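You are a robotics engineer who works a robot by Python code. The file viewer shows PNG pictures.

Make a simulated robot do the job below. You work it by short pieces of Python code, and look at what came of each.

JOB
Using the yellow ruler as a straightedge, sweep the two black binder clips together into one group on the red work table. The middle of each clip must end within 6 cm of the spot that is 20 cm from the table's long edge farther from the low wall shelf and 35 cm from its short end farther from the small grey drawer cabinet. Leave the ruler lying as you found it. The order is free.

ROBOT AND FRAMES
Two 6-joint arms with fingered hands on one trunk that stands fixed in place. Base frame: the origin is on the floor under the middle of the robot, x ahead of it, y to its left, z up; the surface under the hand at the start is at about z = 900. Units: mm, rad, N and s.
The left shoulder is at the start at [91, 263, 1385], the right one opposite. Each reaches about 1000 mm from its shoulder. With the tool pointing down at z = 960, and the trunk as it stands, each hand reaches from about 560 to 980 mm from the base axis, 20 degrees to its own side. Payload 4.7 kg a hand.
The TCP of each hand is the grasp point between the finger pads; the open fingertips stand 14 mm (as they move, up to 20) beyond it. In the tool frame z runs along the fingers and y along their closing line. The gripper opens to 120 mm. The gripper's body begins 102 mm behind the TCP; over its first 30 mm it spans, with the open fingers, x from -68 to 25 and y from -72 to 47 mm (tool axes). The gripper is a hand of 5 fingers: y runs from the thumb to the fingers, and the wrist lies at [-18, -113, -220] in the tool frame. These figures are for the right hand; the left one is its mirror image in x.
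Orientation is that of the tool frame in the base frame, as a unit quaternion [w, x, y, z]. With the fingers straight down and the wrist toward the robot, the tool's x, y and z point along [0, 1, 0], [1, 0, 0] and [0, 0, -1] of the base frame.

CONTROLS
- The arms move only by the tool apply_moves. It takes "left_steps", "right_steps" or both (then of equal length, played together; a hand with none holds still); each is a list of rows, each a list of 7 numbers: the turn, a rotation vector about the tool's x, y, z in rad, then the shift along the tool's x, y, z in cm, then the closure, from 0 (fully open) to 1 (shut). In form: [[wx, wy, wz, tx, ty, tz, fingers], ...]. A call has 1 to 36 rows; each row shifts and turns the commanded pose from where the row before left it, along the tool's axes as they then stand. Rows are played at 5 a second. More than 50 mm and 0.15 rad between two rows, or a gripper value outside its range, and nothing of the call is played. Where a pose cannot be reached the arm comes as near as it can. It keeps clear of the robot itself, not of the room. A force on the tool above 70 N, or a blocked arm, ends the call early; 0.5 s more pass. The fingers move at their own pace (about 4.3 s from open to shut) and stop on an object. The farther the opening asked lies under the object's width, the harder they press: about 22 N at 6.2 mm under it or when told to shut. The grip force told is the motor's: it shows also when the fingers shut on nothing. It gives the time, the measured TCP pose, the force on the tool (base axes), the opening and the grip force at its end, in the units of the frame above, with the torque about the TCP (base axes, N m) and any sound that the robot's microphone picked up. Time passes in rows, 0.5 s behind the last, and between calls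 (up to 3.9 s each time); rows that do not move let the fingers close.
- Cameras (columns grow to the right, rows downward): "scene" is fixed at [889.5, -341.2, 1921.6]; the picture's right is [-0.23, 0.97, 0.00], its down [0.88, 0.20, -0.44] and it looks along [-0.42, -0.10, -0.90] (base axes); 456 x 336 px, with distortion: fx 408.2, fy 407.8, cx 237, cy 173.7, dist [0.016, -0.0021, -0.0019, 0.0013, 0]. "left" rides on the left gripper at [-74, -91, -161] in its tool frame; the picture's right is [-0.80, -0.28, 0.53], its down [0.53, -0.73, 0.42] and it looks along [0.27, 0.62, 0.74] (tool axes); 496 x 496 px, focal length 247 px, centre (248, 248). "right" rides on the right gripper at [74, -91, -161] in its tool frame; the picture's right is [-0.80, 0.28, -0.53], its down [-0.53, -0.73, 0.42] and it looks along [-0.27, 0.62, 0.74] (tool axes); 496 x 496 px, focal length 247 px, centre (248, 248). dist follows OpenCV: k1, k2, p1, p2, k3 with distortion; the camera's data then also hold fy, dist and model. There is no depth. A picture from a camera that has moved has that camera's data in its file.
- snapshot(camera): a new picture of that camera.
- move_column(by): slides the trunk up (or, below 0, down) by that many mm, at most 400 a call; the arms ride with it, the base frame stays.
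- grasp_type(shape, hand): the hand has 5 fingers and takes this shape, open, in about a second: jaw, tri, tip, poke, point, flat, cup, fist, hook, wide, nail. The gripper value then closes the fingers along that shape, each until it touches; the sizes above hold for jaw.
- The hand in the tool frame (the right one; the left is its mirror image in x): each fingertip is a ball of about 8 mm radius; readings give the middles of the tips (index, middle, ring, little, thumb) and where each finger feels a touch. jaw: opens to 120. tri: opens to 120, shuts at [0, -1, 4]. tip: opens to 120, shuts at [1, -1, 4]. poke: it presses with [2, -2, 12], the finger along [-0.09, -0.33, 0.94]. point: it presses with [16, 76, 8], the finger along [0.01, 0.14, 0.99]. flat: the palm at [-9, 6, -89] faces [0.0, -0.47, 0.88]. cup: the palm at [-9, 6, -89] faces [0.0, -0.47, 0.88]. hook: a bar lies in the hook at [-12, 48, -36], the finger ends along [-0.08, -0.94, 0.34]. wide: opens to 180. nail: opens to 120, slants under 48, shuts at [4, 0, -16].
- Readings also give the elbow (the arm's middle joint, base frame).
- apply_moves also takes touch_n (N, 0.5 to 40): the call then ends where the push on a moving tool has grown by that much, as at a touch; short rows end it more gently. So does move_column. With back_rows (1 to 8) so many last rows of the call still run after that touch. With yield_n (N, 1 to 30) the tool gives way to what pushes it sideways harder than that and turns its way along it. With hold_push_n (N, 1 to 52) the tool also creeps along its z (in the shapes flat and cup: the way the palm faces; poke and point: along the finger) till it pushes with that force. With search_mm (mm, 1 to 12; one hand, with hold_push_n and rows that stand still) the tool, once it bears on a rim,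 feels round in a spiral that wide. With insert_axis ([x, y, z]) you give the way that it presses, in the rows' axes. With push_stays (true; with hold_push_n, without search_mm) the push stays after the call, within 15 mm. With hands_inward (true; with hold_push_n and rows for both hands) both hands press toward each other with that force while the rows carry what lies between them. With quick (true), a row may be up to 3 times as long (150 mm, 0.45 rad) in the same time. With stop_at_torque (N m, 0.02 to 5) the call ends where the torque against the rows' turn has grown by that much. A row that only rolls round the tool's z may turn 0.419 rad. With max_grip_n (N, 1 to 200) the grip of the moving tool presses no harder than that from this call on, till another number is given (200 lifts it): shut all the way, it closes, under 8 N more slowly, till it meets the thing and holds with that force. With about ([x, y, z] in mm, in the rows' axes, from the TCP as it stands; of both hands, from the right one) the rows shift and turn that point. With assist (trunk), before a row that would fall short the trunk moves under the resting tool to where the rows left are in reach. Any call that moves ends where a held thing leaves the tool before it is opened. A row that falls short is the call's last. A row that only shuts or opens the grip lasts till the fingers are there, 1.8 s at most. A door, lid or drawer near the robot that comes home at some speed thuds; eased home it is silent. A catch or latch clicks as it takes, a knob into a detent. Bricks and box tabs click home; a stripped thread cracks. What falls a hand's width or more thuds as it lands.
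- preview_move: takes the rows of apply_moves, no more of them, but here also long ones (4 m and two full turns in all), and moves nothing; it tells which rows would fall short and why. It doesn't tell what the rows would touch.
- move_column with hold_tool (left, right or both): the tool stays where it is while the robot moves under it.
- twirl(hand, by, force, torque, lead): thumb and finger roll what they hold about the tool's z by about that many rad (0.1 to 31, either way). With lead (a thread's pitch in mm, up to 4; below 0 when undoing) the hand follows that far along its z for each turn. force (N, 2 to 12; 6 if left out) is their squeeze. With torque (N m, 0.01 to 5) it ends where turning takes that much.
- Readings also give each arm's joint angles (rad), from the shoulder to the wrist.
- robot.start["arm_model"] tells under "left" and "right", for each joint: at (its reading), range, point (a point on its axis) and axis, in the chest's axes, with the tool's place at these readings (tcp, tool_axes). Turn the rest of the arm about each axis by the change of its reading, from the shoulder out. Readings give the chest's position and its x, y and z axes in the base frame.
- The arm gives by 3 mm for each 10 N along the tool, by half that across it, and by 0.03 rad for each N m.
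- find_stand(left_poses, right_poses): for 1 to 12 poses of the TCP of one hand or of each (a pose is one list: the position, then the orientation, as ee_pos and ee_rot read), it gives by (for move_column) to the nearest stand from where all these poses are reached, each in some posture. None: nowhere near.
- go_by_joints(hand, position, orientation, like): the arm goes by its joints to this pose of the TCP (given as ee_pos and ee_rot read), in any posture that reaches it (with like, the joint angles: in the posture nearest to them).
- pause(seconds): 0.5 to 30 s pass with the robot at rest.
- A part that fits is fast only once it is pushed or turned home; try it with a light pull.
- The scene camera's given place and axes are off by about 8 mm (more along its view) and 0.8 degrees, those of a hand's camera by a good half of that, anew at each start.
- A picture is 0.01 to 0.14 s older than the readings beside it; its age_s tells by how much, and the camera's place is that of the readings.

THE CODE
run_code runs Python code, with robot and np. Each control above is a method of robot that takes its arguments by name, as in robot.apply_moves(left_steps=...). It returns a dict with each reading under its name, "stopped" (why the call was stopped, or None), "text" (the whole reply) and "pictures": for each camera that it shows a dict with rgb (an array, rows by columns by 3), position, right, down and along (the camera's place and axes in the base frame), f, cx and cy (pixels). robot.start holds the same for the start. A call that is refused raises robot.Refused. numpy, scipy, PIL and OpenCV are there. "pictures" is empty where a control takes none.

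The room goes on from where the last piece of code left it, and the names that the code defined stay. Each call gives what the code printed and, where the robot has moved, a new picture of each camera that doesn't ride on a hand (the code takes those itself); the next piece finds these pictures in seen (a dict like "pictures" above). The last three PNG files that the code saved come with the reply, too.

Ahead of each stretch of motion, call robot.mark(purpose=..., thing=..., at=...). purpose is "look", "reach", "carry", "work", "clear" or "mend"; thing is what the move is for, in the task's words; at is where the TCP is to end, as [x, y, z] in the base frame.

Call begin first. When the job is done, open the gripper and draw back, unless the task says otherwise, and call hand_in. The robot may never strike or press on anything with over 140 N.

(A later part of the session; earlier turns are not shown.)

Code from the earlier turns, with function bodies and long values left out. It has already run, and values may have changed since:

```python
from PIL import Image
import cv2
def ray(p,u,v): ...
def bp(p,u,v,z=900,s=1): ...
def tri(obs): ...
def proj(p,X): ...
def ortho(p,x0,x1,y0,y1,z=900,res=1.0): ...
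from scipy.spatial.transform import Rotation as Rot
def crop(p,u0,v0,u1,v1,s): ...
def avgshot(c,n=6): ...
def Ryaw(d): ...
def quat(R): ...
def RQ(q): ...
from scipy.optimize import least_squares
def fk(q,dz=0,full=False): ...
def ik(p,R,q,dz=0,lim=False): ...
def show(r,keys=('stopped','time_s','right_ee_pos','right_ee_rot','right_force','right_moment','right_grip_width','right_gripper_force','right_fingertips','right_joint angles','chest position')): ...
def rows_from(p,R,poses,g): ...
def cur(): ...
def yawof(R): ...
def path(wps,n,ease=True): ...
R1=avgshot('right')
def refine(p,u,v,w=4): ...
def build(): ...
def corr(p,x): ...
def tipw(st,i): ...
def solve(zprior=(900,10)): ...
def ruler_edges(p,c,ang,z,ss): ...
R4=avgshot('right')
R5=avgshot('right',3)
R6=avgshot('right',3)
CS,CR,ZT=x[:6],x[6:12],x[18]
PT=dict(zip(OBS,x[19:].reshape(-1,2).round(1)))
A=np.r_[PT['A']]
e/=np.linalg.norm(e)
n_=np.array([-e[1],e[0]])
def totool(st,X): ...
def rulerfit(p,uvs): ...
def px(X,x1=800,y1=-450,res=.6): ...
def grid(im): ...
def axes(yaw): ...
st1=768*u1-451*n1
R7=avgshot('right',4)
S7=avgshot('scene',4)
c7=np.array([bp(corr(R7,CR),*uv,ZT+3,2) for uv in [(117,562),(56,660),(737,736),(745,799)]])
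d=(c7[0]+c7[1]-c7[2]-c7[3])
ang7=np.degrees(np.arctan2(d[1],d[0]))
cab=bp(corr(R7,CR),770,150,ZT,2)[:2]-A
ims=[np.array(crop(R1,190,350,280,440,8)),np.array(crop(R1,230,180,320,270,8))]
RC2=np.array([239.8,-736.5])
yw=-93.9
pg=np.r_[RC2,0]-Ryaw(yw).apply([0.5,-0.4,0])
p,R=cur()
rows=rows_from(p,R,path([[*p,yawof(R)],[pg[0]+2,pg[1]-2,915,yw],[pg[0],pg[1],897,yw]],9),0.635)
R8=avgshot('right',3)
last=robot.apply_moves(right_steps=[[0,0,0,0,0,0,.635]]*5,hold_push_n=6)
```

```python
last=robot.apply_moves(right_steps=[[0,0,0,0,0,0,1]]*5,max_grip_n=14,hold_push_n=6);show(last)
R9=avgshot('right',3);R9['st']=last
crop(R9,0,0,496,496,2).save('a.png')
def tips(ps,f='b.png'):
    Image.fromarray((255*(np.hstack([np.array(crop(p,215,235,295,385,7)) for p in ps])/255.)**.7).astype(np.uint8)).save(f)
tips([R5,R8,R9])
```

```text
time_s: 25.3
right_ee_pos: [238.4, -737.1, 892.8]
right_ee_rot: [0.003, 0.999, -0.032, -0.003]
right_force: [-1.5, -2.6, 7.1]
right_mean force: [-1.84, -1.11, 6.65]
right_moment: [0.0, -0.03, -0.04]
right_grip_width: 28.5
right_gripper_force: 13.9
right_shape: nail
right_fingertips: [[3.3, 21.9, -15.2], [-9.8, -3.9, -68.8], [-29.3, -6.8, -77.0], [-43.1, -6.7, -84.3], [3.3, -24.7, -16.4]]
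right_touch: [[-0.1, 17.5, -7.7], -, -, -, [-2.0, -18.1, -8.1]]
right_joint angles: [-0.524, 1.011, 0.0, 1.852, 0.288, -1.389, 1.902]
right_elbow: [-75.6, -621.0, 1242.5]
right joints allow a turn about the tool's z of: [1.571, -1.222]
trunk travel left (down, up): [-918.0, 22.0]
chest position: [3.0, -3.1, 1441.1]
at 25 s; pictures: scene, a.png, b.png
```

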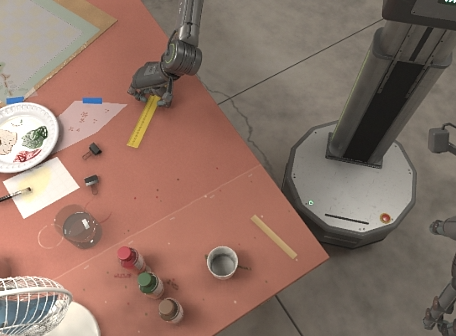

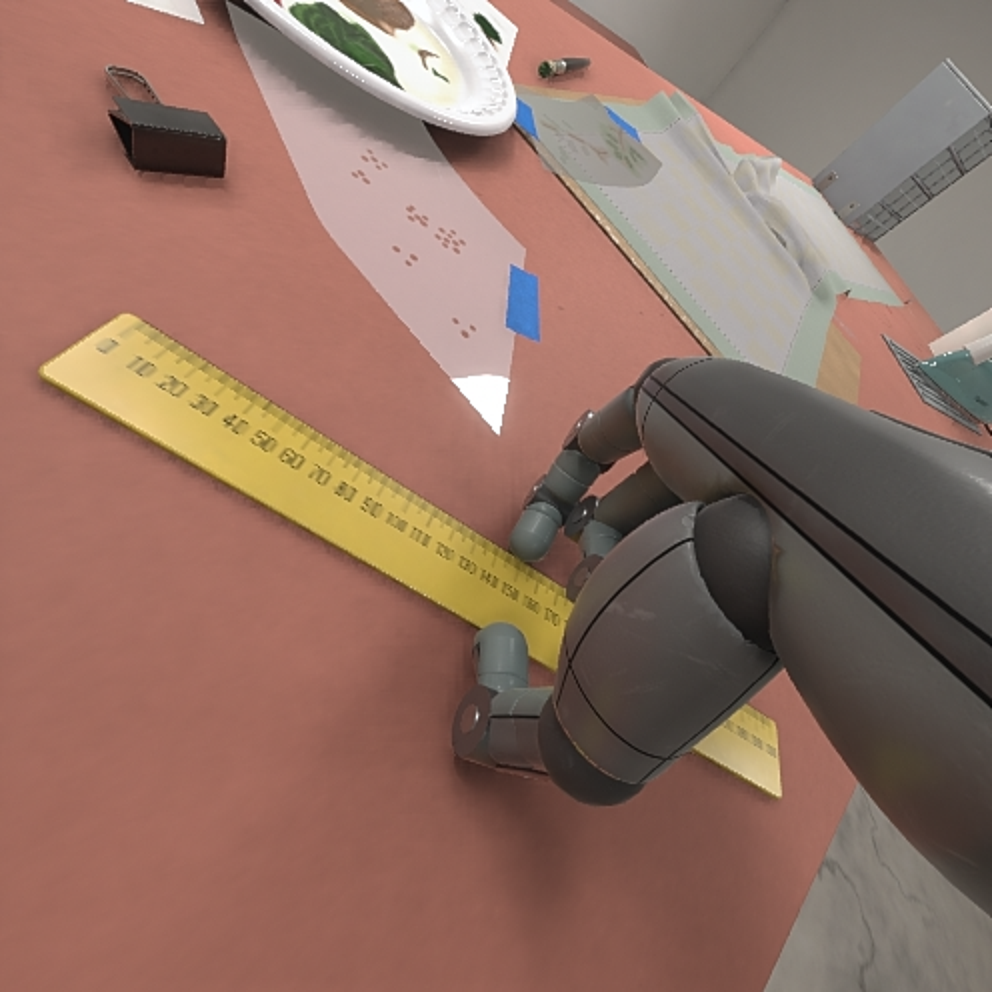

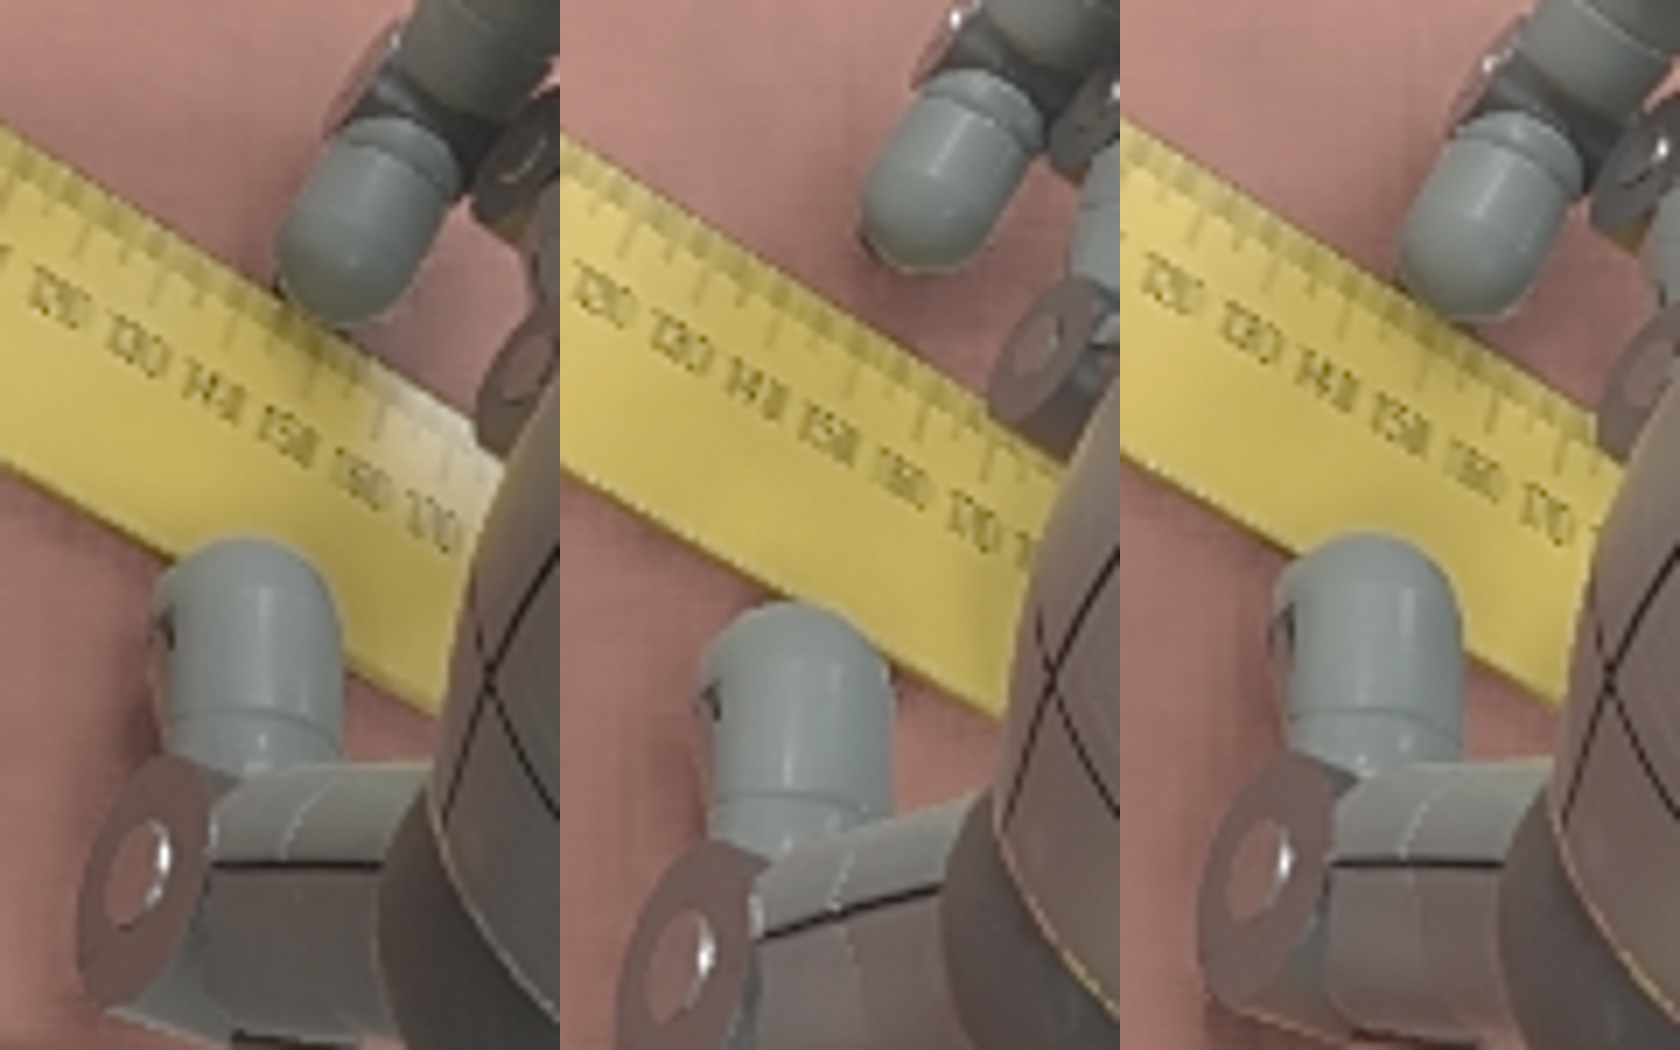

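```python
grasp2=last
M0=totool(grasp2,[bp(corr(R9,CR),*uv,ZT+2,2) for uv in [(127,311),(36,372),(776,718),(782,796)]]);print(M0)
# dense tracking of the ruler in the hand camera
def toolcam(p):
    pc=corr(p,CR);st=p['st'];Ri=RQ(st['right_ee_rot']).inv();q=dict(pc)
    q['position']=Ri.apply(pc['position']-st['right_ee_pos'])
    for k in('right','down','along'):q[k]=Ri.apply(pc[k])
    return q
TC=toolcam(R9)
def yel(p):
    a=p['rgb'].astype(np.float32);return cv2.GaussianBlur(a[...,1]/(a[...,0]+1),(0,0),0.7)
def samples(M):
    out=[]
    for a,b,ts in [(0,2,np.r_[np.linspace(.03,.42,14),.95,.97]),(1,3,np.r_[np.linspace(.03,.42,14),.88,.92,.96]),(0,1,np.linspace(.2,.8,5)),(2,3,np.linspace(.2,.8,5))]:
        for t in ts: out.append((M[a]+(M[b]-M[a])*t,M[a]+(M[b]-M[a])*(t+.01)))
    return np.array(out)
def edgeoff(p,M,w=12):
    Y=yel(p);sm=samples(M);a=proj(TC,sm[:,0]);d=proj(TC,sm[:,1])-a;d/=np.linalg.norm(d,axis=1)[:,None];n=d[:,::-1]*[1,-1]
    ts=np.arange(-w,w,.1);res=[]
    for ai,ni in zip(a,n):
        uv=(ai+ts[:,None]*ni).astype(np.float32);v=cv2.remap(Y,uv[None,:,0],uv[None,:,1],cv2.INTER_LINEAR)[0]
        k=np.where(np.diff(v>0.75))[0];res.append(ts[k[np.argmin(abs(ts[k]))]] if len(k) else np.nan)
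    return a,n,np.array(res)
_,_,off0=edgeoff(R9,M0)
def track(p):
    c=M0.mean(0);T=lambda x:Rot.from_rotvec(x[3:]).apply(M0-c)+c+x[:3]
    a,n,o=edgeoff(p,M0);o=o-off0;ok=~np.isnan(o)
    f=lambda x:np.r_[(((proj(TC,samples(T(x))[:,0])-a)*n).sum(1)-o)[ok]/.2,x[:3]/.5]
    s=least_squares(f,np.zeros(6),loss='soft_l1',x_scale='jac');M=T(s.x);st=p['st'];W=RQ(st['right_ee_rot']).apply(M)+st['right_ee_pos']
    print('shift',s.x[:3],'turn deg',np.degrees(s.x[3:]),'n',ok.sum(),'res',np.median(abs(s.fun)).round(2));print('corners (gap under)',(W-[0,0,ZT+2]).round(1).tolist());return W,s.x
track(R5);track(R6)
robot.mark(purpose='carry',thing='yellow ruler',at=[st1[0],st1[1],897])
last=robot.apply_moves(right_steps=[[0,0,0,0,0,-.27,1]]*2);show(last)
R10=robot.snapshot(camera='right')['pictures']['right'];R10['st']=last
track(R10);crop(R10,0,0,496,496,2).save('a.png');tips([R9,R10])
```

```text
[[ 158.53    18.363   -9.862]
 [ 158.437  -15.142  -10.069]
 [-155.52    19.595   -8.03 ]
 [-155.42   -14.682   -8.243]]
shift [-1.129 -0.223  0.846] turn deg [-0.581 -0.115 -0.305] n 43 res 0.7
corners (gap under) [[320.3, -597.2, 0.3], [303.8, -568.0, 0.1], [46.9, -751.8, -0.8], [30.2, -721.8, -1.0]]
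shift [-0.936  0.008  1.294] turn deg [ 0.337 -2.218 -0.104] n 43 res 0.66
corners (gap under) [[319.8, -597.6, 34.2], [303.4, -568.4, 34.5], [46.0, -751.2, 44.7], [29.5, -721.2, 45.0]]
time_s: 26.2
right_ee_pos: [239.1, -735.9, 896.3]
right_ee_rot: [0.002, 0.999, -0.032, -0.002]
right_force: [-0.3, 0.5, -0.1]
right_moment: [0.02, -0.07, -0.01]
right_grip_width: 27.6
right_gripper_force: 13.8
right_shape: nail
right_fingertips: [[3.3, 21.9, -15.2], [-9.4, -3.0, -69.8], [-30.1, -4.8, -77.7], [-44.7, -6.7, -83.3], [3.3, -24.7, -16.4]]
right_touch: [[-2.0, 16.7, -8.0], -, -, -, [-1.9, -17.5, -7.4]]
right_joint angles: [-0.527, 1.019, 0.0, 1.864, 0.297, -1.395, 1.909]
right_elbow: [-77.2, -620.1, 1248.5]
right joints allow a turn about the tool's z of: [1.571, -1.222]
trunk travel left (down, up): [-918.0, 22.0]
chest position: [3.6, -3.8, 1441.0]
shift [ 0.364 -0.302  0.734] turn deg [-0.499 -0.94  -0.025] n 43 res 0.53
corners (gap under) [[396.5, -764.0, 0.6], [398.6, -730.6, 0.4], [83.1, -745.2, 5.2], [85.4, -711.0, 4.9]]
at 26 s; pictures: scene, a.png, b.png
```

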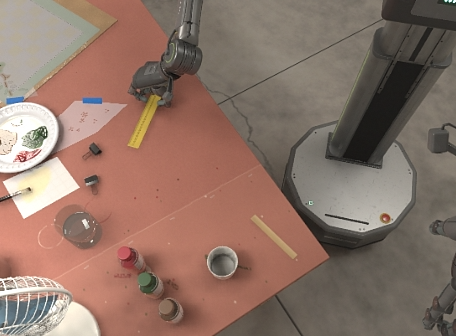

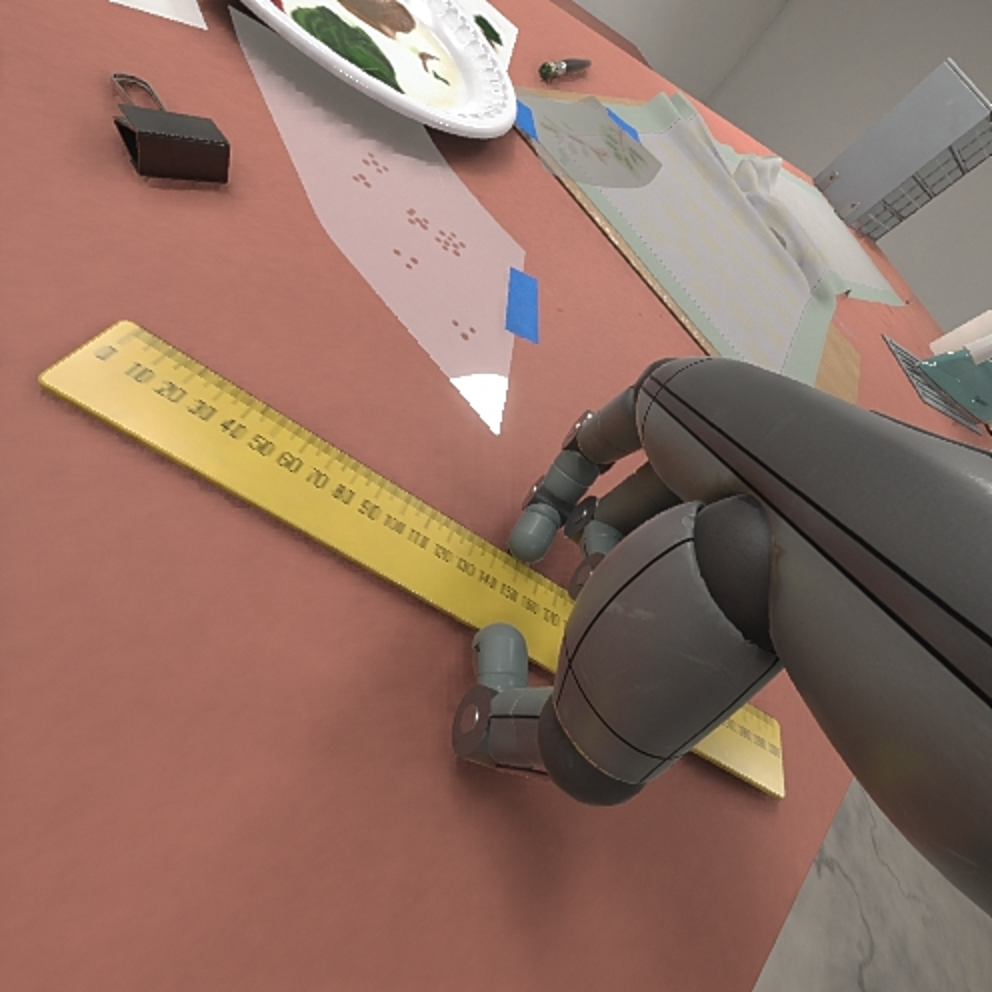

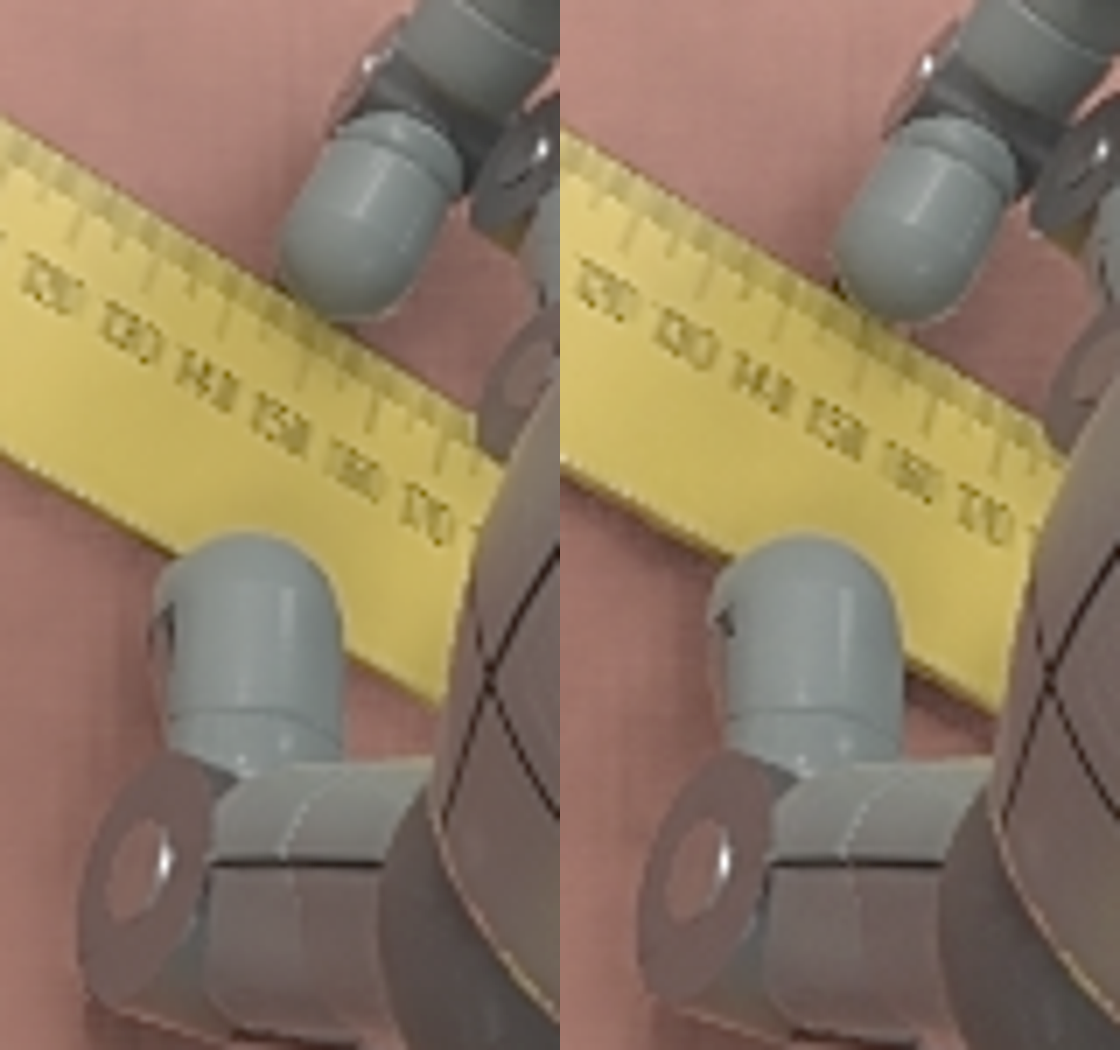

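```python
for p,uvs in [(R7,[(80,386),(164,359),(262,368),(130,165),(93,163),(0,166)]),(R9,[(135,173),(224,178),(325,228),(203,23)])]:
    print([bp(corr(p,CR),*uv,ZT,2)[:2].round(1).tolist() for uv in uvs])
print('top',tri([(corr(R7,CR),162,330,2),(corr(R9,CR),226,143,2),(corr(R6,CR),465,188,2)]))
u1,n1=axes(-127)
def Epath(wps,n,ease=True):
    out=[]
    for p,R in path(wps,n,ease): out.append((p-R.apply([158.8,1.3,0]),R))
    return out
def Ecur():
    p,R=cur();return [*(p+R.apply([158.8,1.3,0]))[:2],p[2],yawof(R)]
def un(u,n): return u*u1+n*n1
def draw(poses,base,f,step=2):
    im=grid(ortho(base,150,800,-1100,-450,ZT,0.6))
    for p,R in poses[::-1][::step]:
        W=R.apply(M0)+p;cv2.polylines(im,[np.array([px(W[i]) for i in (0,1,3,2)])],True,(0,0,255),1)
        for yy in(-30,30):cv2.circle(im,px(R.apply([3,yy,0])+p),16,(0,0,0),1)
    Image.fromarray(im).save(f)
entry=Epath([Ecur(),[385,-810,896.3,-110],[*un(800,-458),897.3,-121],[*un(845,-465),900,-125],[*un(895,-464),899.5,-127],[*un(936,-461),896.2,-127]],22)
draw(entry,corr(S7,CS),'a.png')
stroke1=Epath([[*un(936,-461),896.2,-127],[*un(936,-365),896.2,-127]],14)
draw(stroke1,corr(S7,CS),'b.png',4)
p,R=cur();rows=rows_from(p,R,entry+stroke1,1);print(robot.preview_move(right_steps=rows)['text'])
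```

```text
[[430.7, -826.6], [412.1, -852.3], [377.6, -867.4], [463.1, -954.3], [473.7, -943.5], [494.7, -915.7]]
[[430.5, -824.0], [412.9, -851.5], [373.3, -863.3], [474.1, -941.8]]
top (array([ 414.273, -852.332,  915.024]), [np.float64(1.4616075693589852), np.float64(1.1485169174773258), np.float64(1.1365900976013468)])
every row is in reach
right fingertips at the last pose, as now bent (base frame): [[391.0, -779.0, 911.0], [395.0, -751.0, 966.0], [380.0, -737.0, 974.0], [370.0, -728.0, 980.0], [418.0, -742.0, 913.0]]
at 26 s; pictures: scene, a.png, b.png
```

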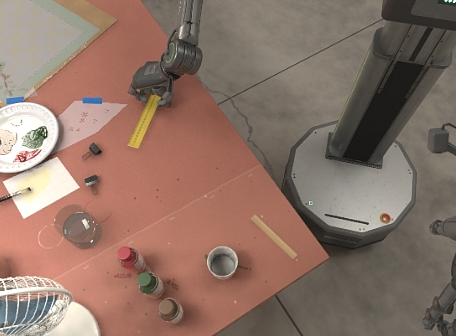

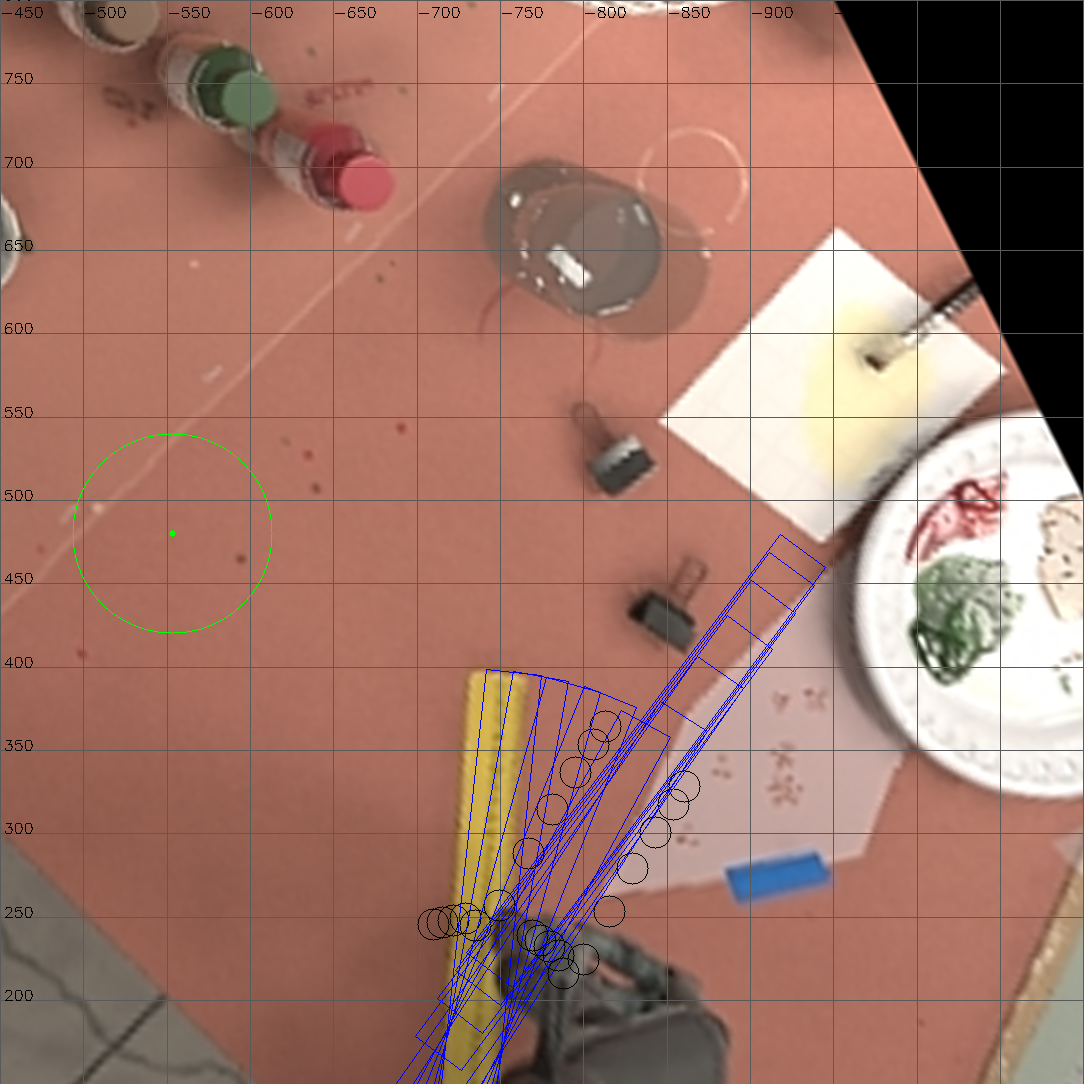

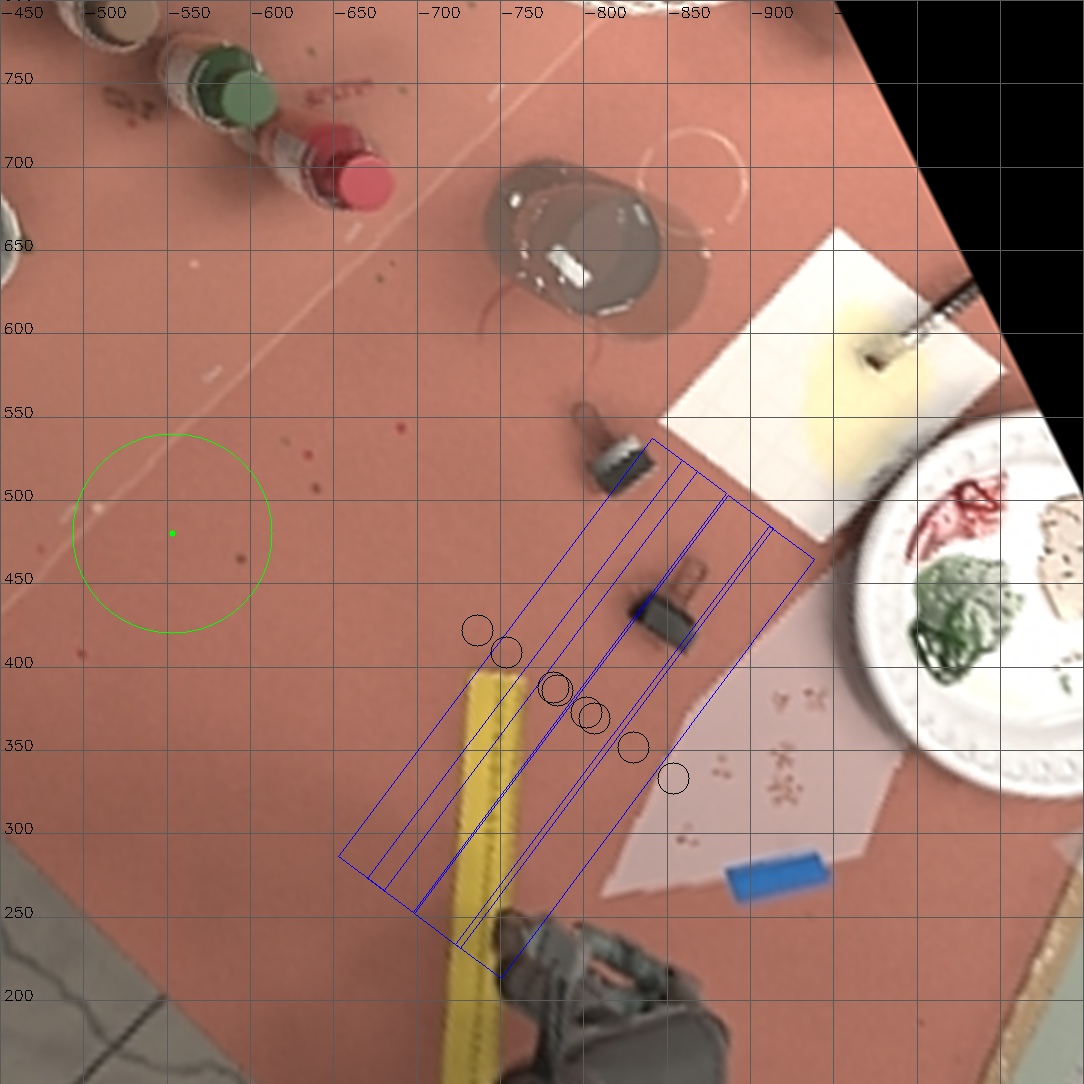

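```python
entry=Epath([Ecur(),[391,-803,896.2,-110],[*un(808,-451),896.6,-121],[*un(848,-457),899,-125],[*un(895,-457),898.3,-127],[*un(932,-455),896.0,-127]],22)
print(np.array([[*p,yawof(R)] for p,R in entry]).round(1))
p,R=cur();rows=rows_from(p,R,entry,1)
robot.mark(purpose='carry',thing='yellow ruler',at=list(map(float,entry[-1][0])))
last=robot.apply_moves(right_steps=rows[:12]);show(last)
def shot():
    p=robot.snapshot(camera='right')['pictures']['right'];p['st']=last;crop(p,0,0,496,496,2).save('a.png');return p
R11=shot();track(R11);tips([R10,R11])
```

```text
[[ 239.3 -736.4  896.3  -94.9]
 [ 239.6 -737.1  896.3  -96.5]
 [ 240.  -738.2  896.2  -98.5]
 [ 240.3 -739.5  896.2 -100.8]
 [ 240.7 -741.3  896.2 -103.3]
 [ 241.3 -743.5  896.2 -106. ]
 [ 241.9 -746.3  896.2 -108.9]
 [ 242.1 -749.4  896.2 -111.9]
 [ 240.1 -752.8  896.3 -115.1]
 [ 238.  -757.   896.4 -118.2]
 [ 238.1 -762.5  896.6 -120.7]
 [ 245.1 -769.3  897.2 -122.5]
 [ 259.7 -776.4  898.4 -124. ]
 [ 273.8 -783.7  899.  -125.1]
 [ 286.2 -790.8  898.9 -125.9]
 [ 298.2 -797.4  898.7 -126.6]
 [ 309.2 -803.9  898.4 -127. ]
 [ 318.6 -810.5  898.1 -127. ]
 [ 327.  -816.2  897.6 -127. ]
 [ 334.3 -821.1  897.  -127. ]
 [ 340.1 -824.9  896.4 -127. ]
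 [ 344.5 -827.7  896.  -127. ]]
time_s: 29.0
right_ee_pos: [245.8, -769.5, 897.1]
right_ee_rot: [-0.003, 0.96, -0.281, 0.001]
right_force: [-1.0, 0.2, -0.5]
right_moment: [0.03, 0.01, -0.06]
right_grip_width: 27.5
right_gripper_force: 14.0
right_shape: nail
right_fingertips: [[3.3, 21.9, -15.2], [-9.4, -3.0, -69.8], [-30.1, -4.8, -77.7], [-44.7, -6.7, -83.3], [3.3, -24.7, -16.4]]
right_touch: [[-2.6, 16.1, -8.2], -, -, -, [-2.6, -18.2, -7.1]]
right_joint angles: [-0.361, 1.03, 0.0, 1.674, 0.483, -1.639, 2.187]
right_elbow: [-18.5, -633.1, 1230.5]
right joints allow a turn about the tool's z of: [1.222, -1.571]
trunk travel left (down, up): [-918.0, 22.0]
chest position: [5.5, -4.3, 1441.1]
shift [-0.277 -0.496  0.454] turn deg [-1.304 -0.818 -0.284] n 31 res 0.7
corners (gap under) [[369.9, -869.3, 2.7], [387.7, -841.0, 2.4], [103.9, -702.3, 5.3], [122.3, -673.4, 5.0]]
at 29 s; pictures: scene, a.png, b.png
```

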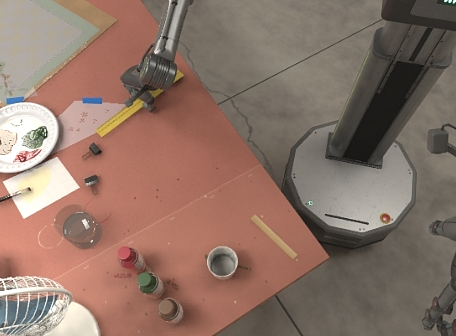

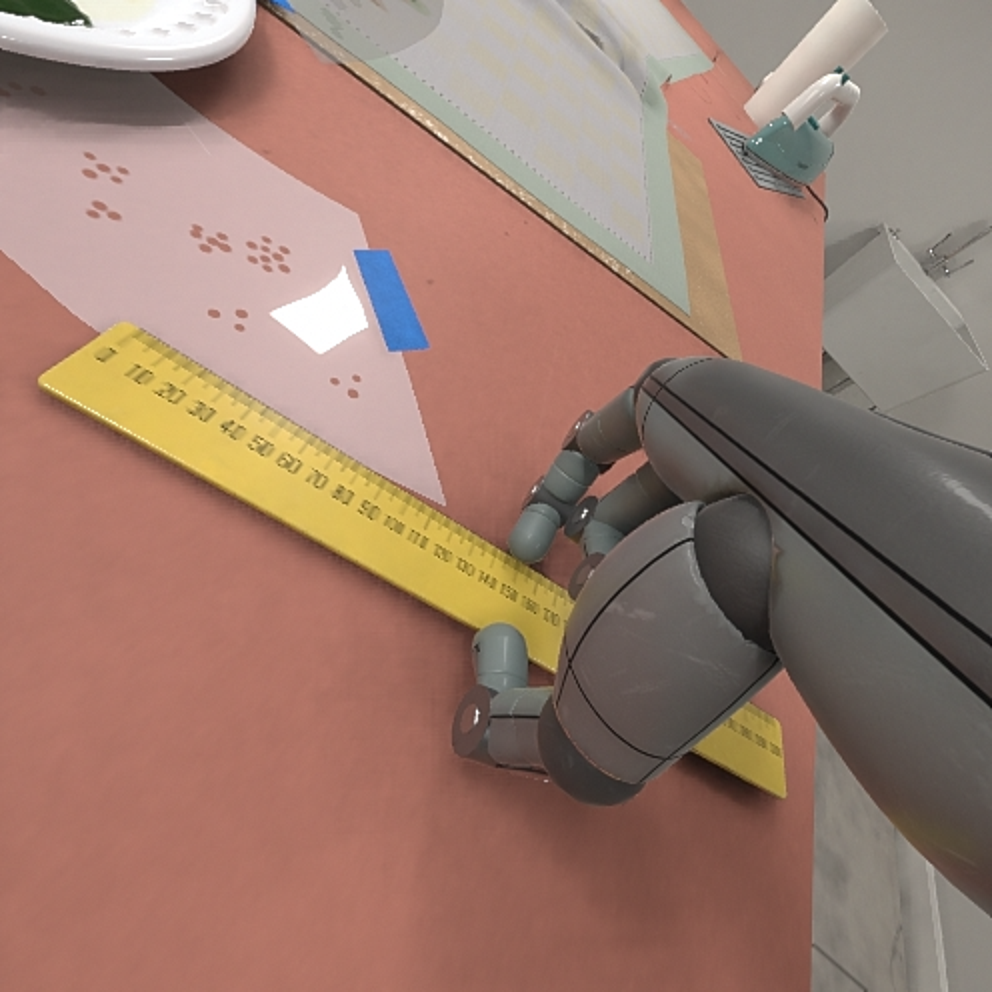

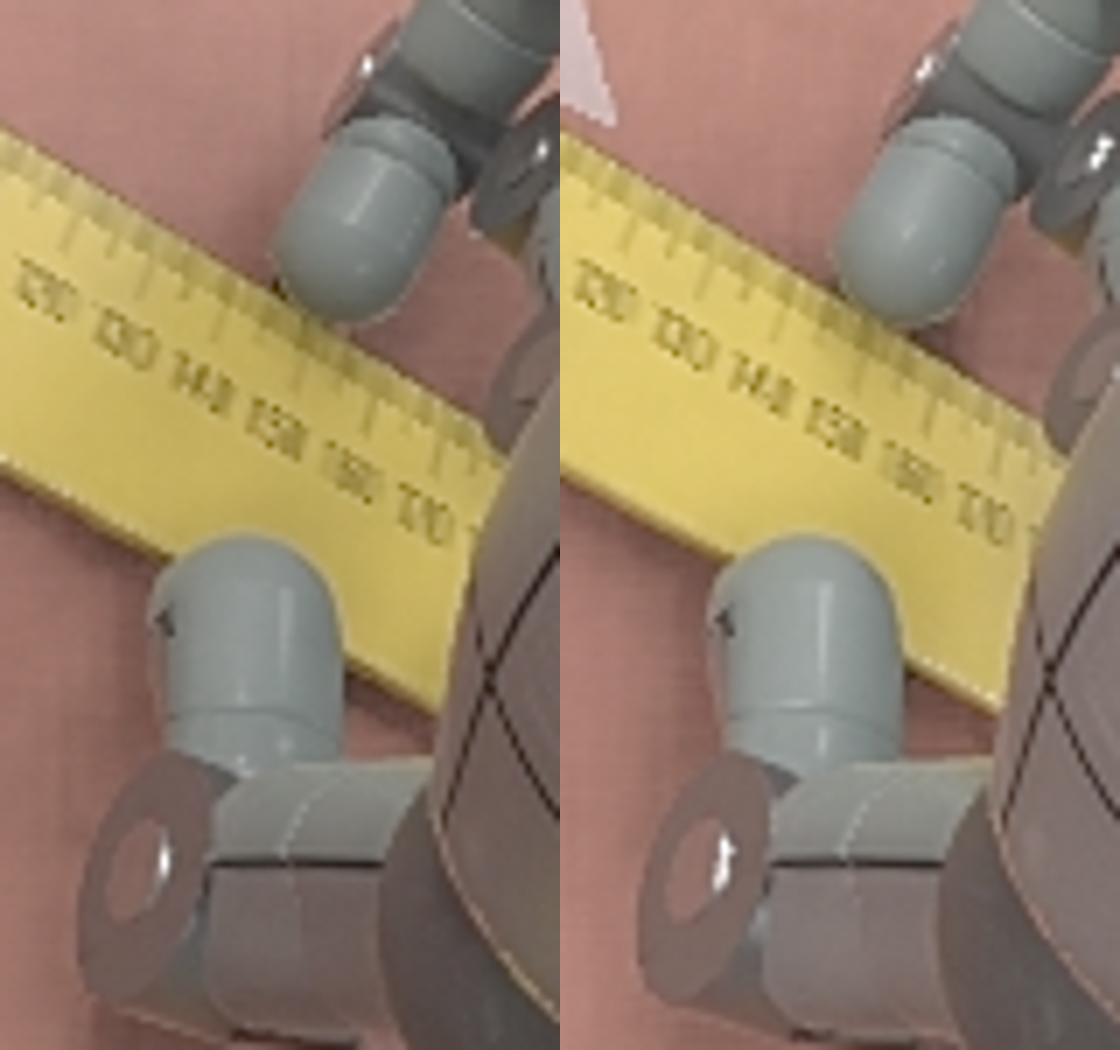

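```python
ent2=[(np.r_[p[:2],min(p[2],897.4)],R) for p,R in entry[12:]]
rows=rows_from(*entry[11],ent2,1)
last=robot.apply_moves(right_steps=rows);show(last)
R12=shot();track(R12)
S12=avgshot('scene',3);Image.fromarray(grid(ortho(corr(S12,CS),150,800,-1100,-450,ZT,0.6))).save('b.png')
```

```text
time_s: 31.5
right_ee_pos: [343.2, -828.9, 895.1]
right_ee_rot: [-0.003, 0.948, -0.319, -0.001]
right_force: [0.2, 0.1, -0.2]
right_moment: [-0.03, 0.01, 0.04]
right_grip_width: 27.5
right_gripper_force: 14.1
right_shape: nail
right_fingertips: [[3.3, 21.9, -15.2], [-9.4, -3.0, -69.8], [-30.1, -4.8, -77.7], [-44.7, -6.7, -83.3], [3.3, -24.7, -16.4]]
right_touch: [[-2.1, 16.8, -7.6], -, -, -, [-1.7, -18.5, -7.6]]
right_joint angles: [-0.023, 0.969, 0.0, 1.276, 0.407, -1.648, 2.0]
right_elbow: [93.9, -621.4, 1201.0]
right joints allow a turn about the tool's z of: [1.047, -1.571]
trunk travel left (down, up): [-918.0, 22.0]
chest position: [5.9, -4.3, 1441.2]
shift [-0.599 -0.521  0.339] turn deg [-1.147 -0.369 -0.339] n 30 res 1.0
corners (gap under) [[458.9, -938.0, 1.4], [478.9, -911.1, 1.1], [206.8, -750.6, 2.8], [227.5, -723.2, 2.5]]
at 31 s; pictures: scene, a.png, b.png
```

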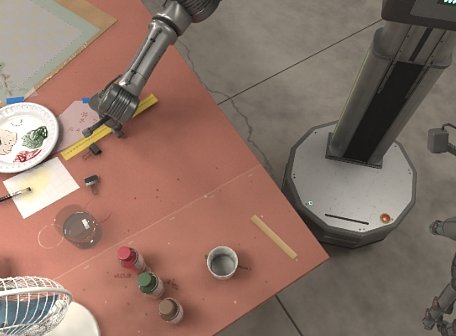

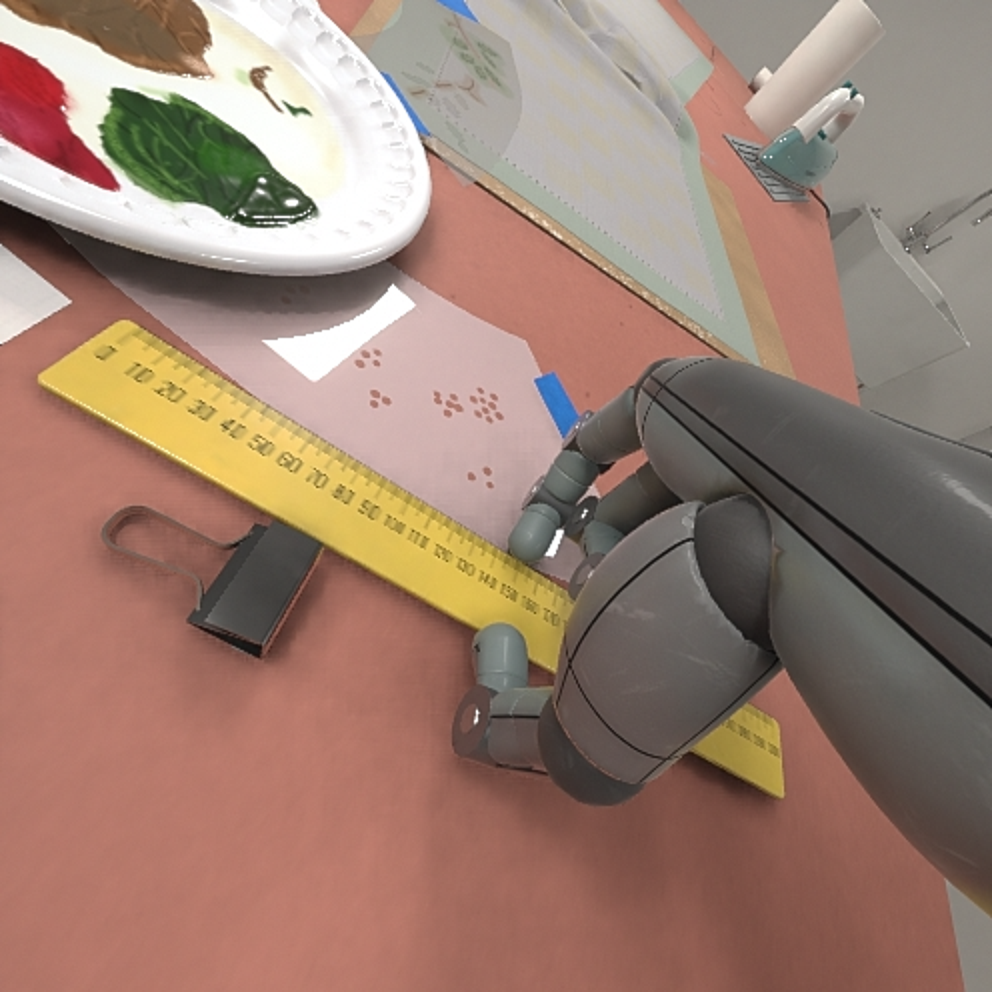

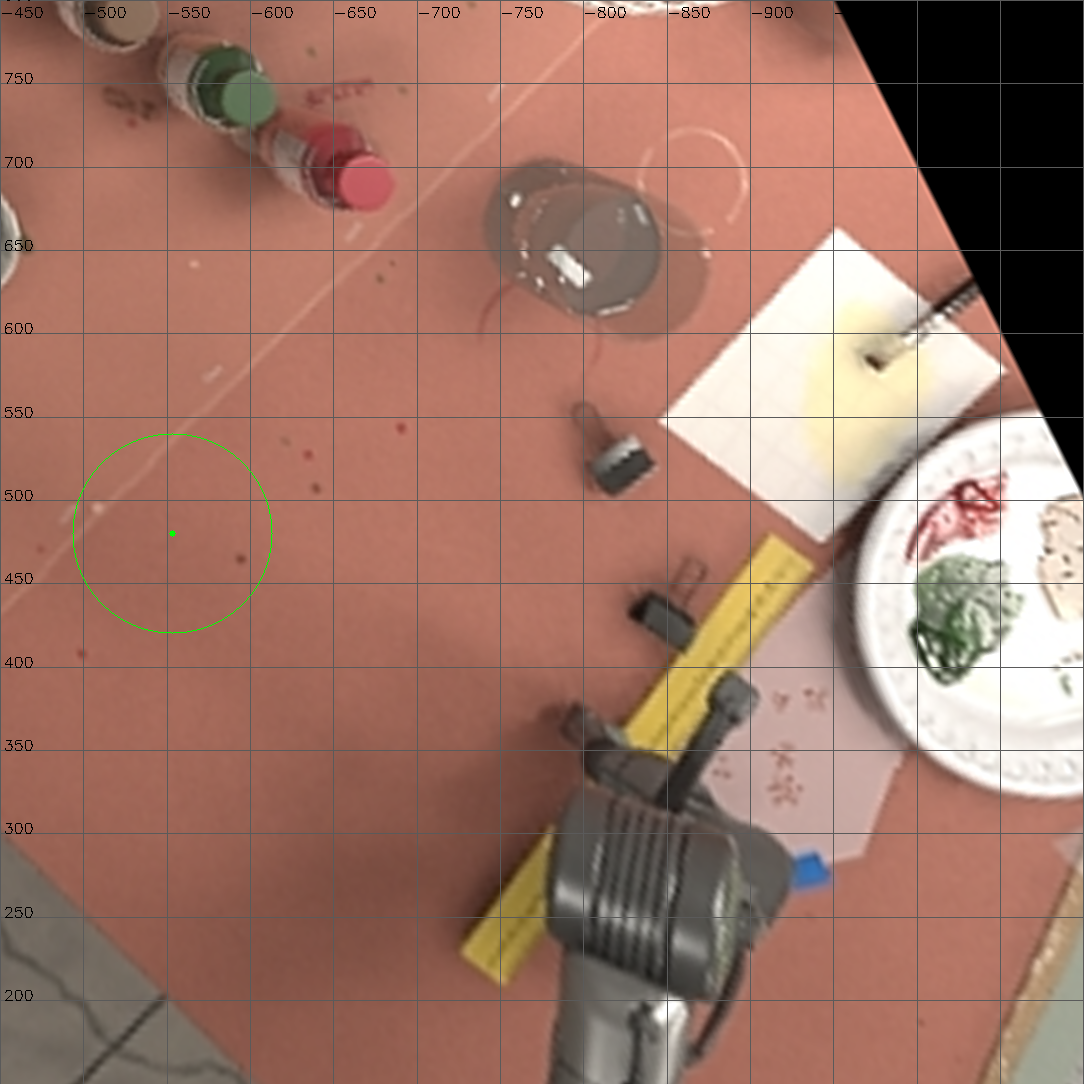

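```python
stroke1=Epath([[*un(932,-455),896.0,-127],[*un(937,-352),896.5,-127]],14)
robot.mark(purpose='work',thing='two black binder clips',at=list(map(float,stroke1[-1][0])))
rows=rows_from(*ent2[-1],stroke1,1)
last=robot.apply_moves(right_steps=rows);show(last)
R13=shot();track(R13)
S13=avgshot('scene',3);Image.fromarray(grid(ortho(corr(S13,CS),150,800,-1100,-450,ZT,0.6))).save('b.png')
```

```text
time_s: 34.6
right_ee_pos: [410.6, -748.0, 896.0]
right_ee_rot: [-0.002, 0.948, -0.319, 0.0]
right_force: [0.8, -0.3, -0.6]
right_moment: [0.0, 0.0, -0.01]
right_grip_width: 27.5
right_gripper_force: 14.3
right_shape: nail
right_fingertips: [[3.3, 21.9, -15.2], [-9.4, -3.0, -69.8], [-30.1, -4.8, -77.7], [-44.7, -6.7, -83.3], [3.3, -24.7, -16.4]]
right_touch: [[-2.1, 16.2, -8.3], -, -, -, [-2.0, -17.7, -6.9]]
right_joint angles: [0.099, 0.831, 0.0, 1.358, 0.26, -1.831, 2.03]
right_elbow: [140.0, -580.9, 1158.5]
right joints allow a turn about the tool's z of: [1.396, -1.92]
trunk travel left (down, up): [-918.0, 22.0]
chest position: [5.6, -5.2, 1441.5]
shift [-0.146 -0.503  0.588] turn deg [-0.914 -0.79  -0.055] n 40 res 0.61
corners (gap under) [[526.1, -857.9, 1.2], [546.2, -831.1, 1.0], [275.0, -669.3, 4.2], [295.7, -642.0, 4.0]]
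at 35 s; pictures: scene, a.png, b.png
```

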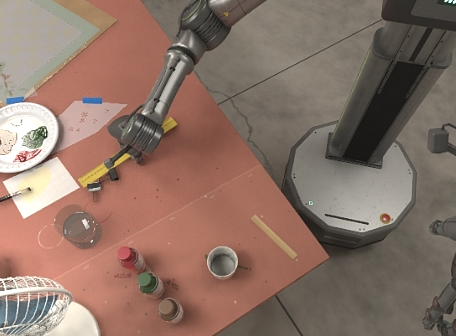

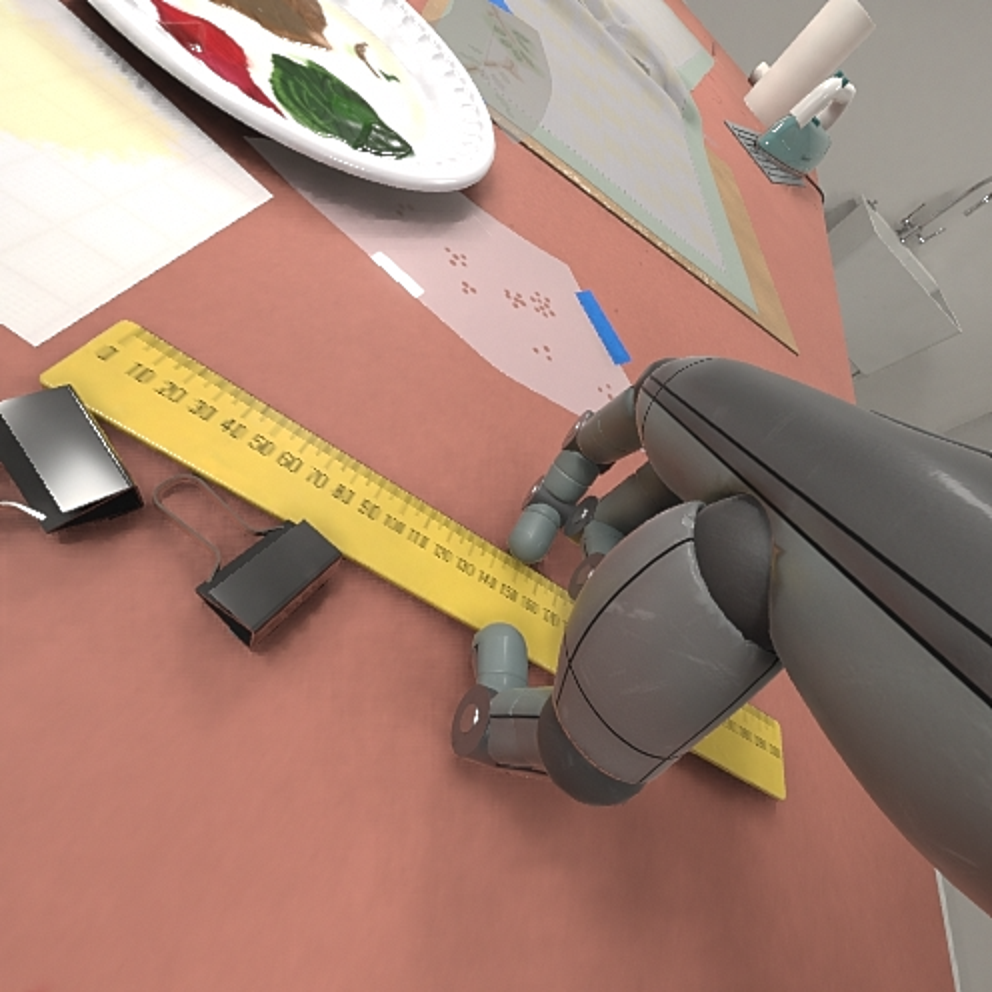

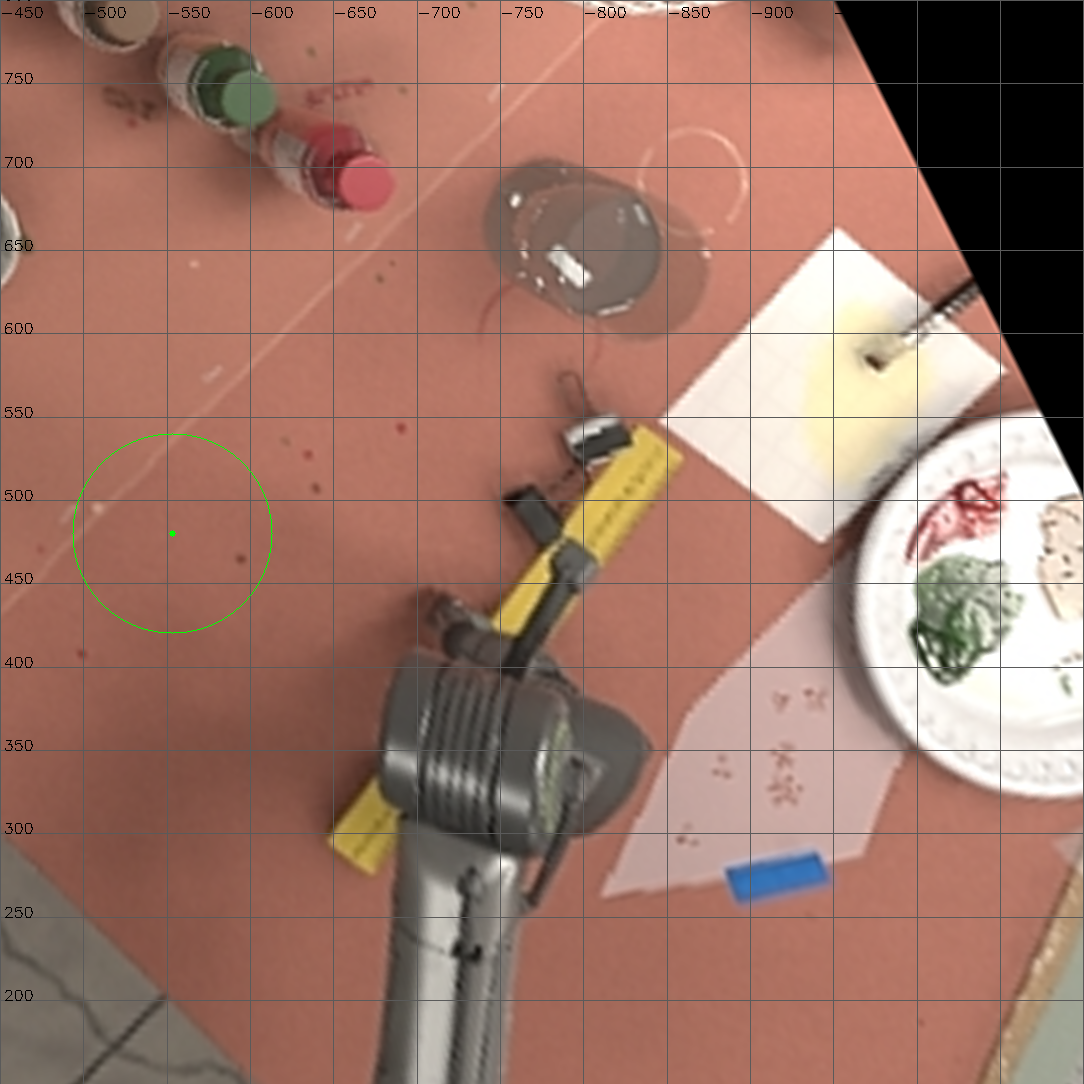

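```python
stroke2=Epath([[*un(937,-352),896.5,-127],[555,-823,896.3,-116],[588,-801,896.3,-97],[592,-760,896.3,-84],[586,-725,896.3,-78]],22)
robot.mark(purpose='work',thing='two black binder clips',at=list(map(float,stroke2[-1][0])))
rows=rows_from(*stroke1[-1],stroke2,1)
pv=robot.preview_move(right_steps=rows)['text'];print(pv)
if 'every row' in pv:
    last=robot.apply_moves(right_steps=rows);show(last)
R14=shot();track(R14)
S14=avgshot('scene',3);Image.fromarray(grid(ortho(corr(S14,CS),150,800,-1100,-450,ZT,0.6))).save('b.png')
```

```text
every row is in reach
right fingertips at the last pose, as now bent (base frame): [[438.0, -778.0, 912.0], [420.0, -757.0, 967.0], [400.0, -759.0, 975.0], [386.0, -761.0, 981.0], [428.0, -733.0, 913.0]]
time_s: 39.3
right_ee_pos: [430.4, -756.9, 897.2]
right_ee_rot: [-0.004, 0.995, 0.104, 0.001]
right_force: [-1.1, -0.3, 0.5]
right_moment: [-0.04, 0.02, 0.0]
right_grip_width: 27.5
right_gripper_force: 13.8
right_shape: nail
right_fingertips: [[3.3, 21.9, -15.2], [-9.4, -3.0, -69.8], [-30.1, -4.8, -77.7], [-44.7, -6.7, -83.3], [3.3, -24.7, -16.4]]
right_touch: [[-2.3, 16.3, -8.4], -, -, -, [-2.5, -17.9, -6.9]]
right_joint angles: [-0.096, 0.911, 0.0, 1.536, 0.276, -1.318, 1.428]
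right_elbow: [66.2, -604.5, 1177.9]
right joints allow a turn about the tool's z of: [1.92, -2.443]
trunk travel left (down, up): [-918.0, 22.0]
chest position: [5.1, -5.4, 1441.5]
shift [-0.534 -0.655  0.432] turn deg [-0.909 -1.022 -0.097] n 37 res 0.65
corners (gap under) [[588.6, -741.4, 2.5], [581.5, -708.6, 2.5], [281.7, -808.0, 5.4], [274.7, -774.5, 5.4]]
at 39 s; pictures: scene, a.png, b.png
```

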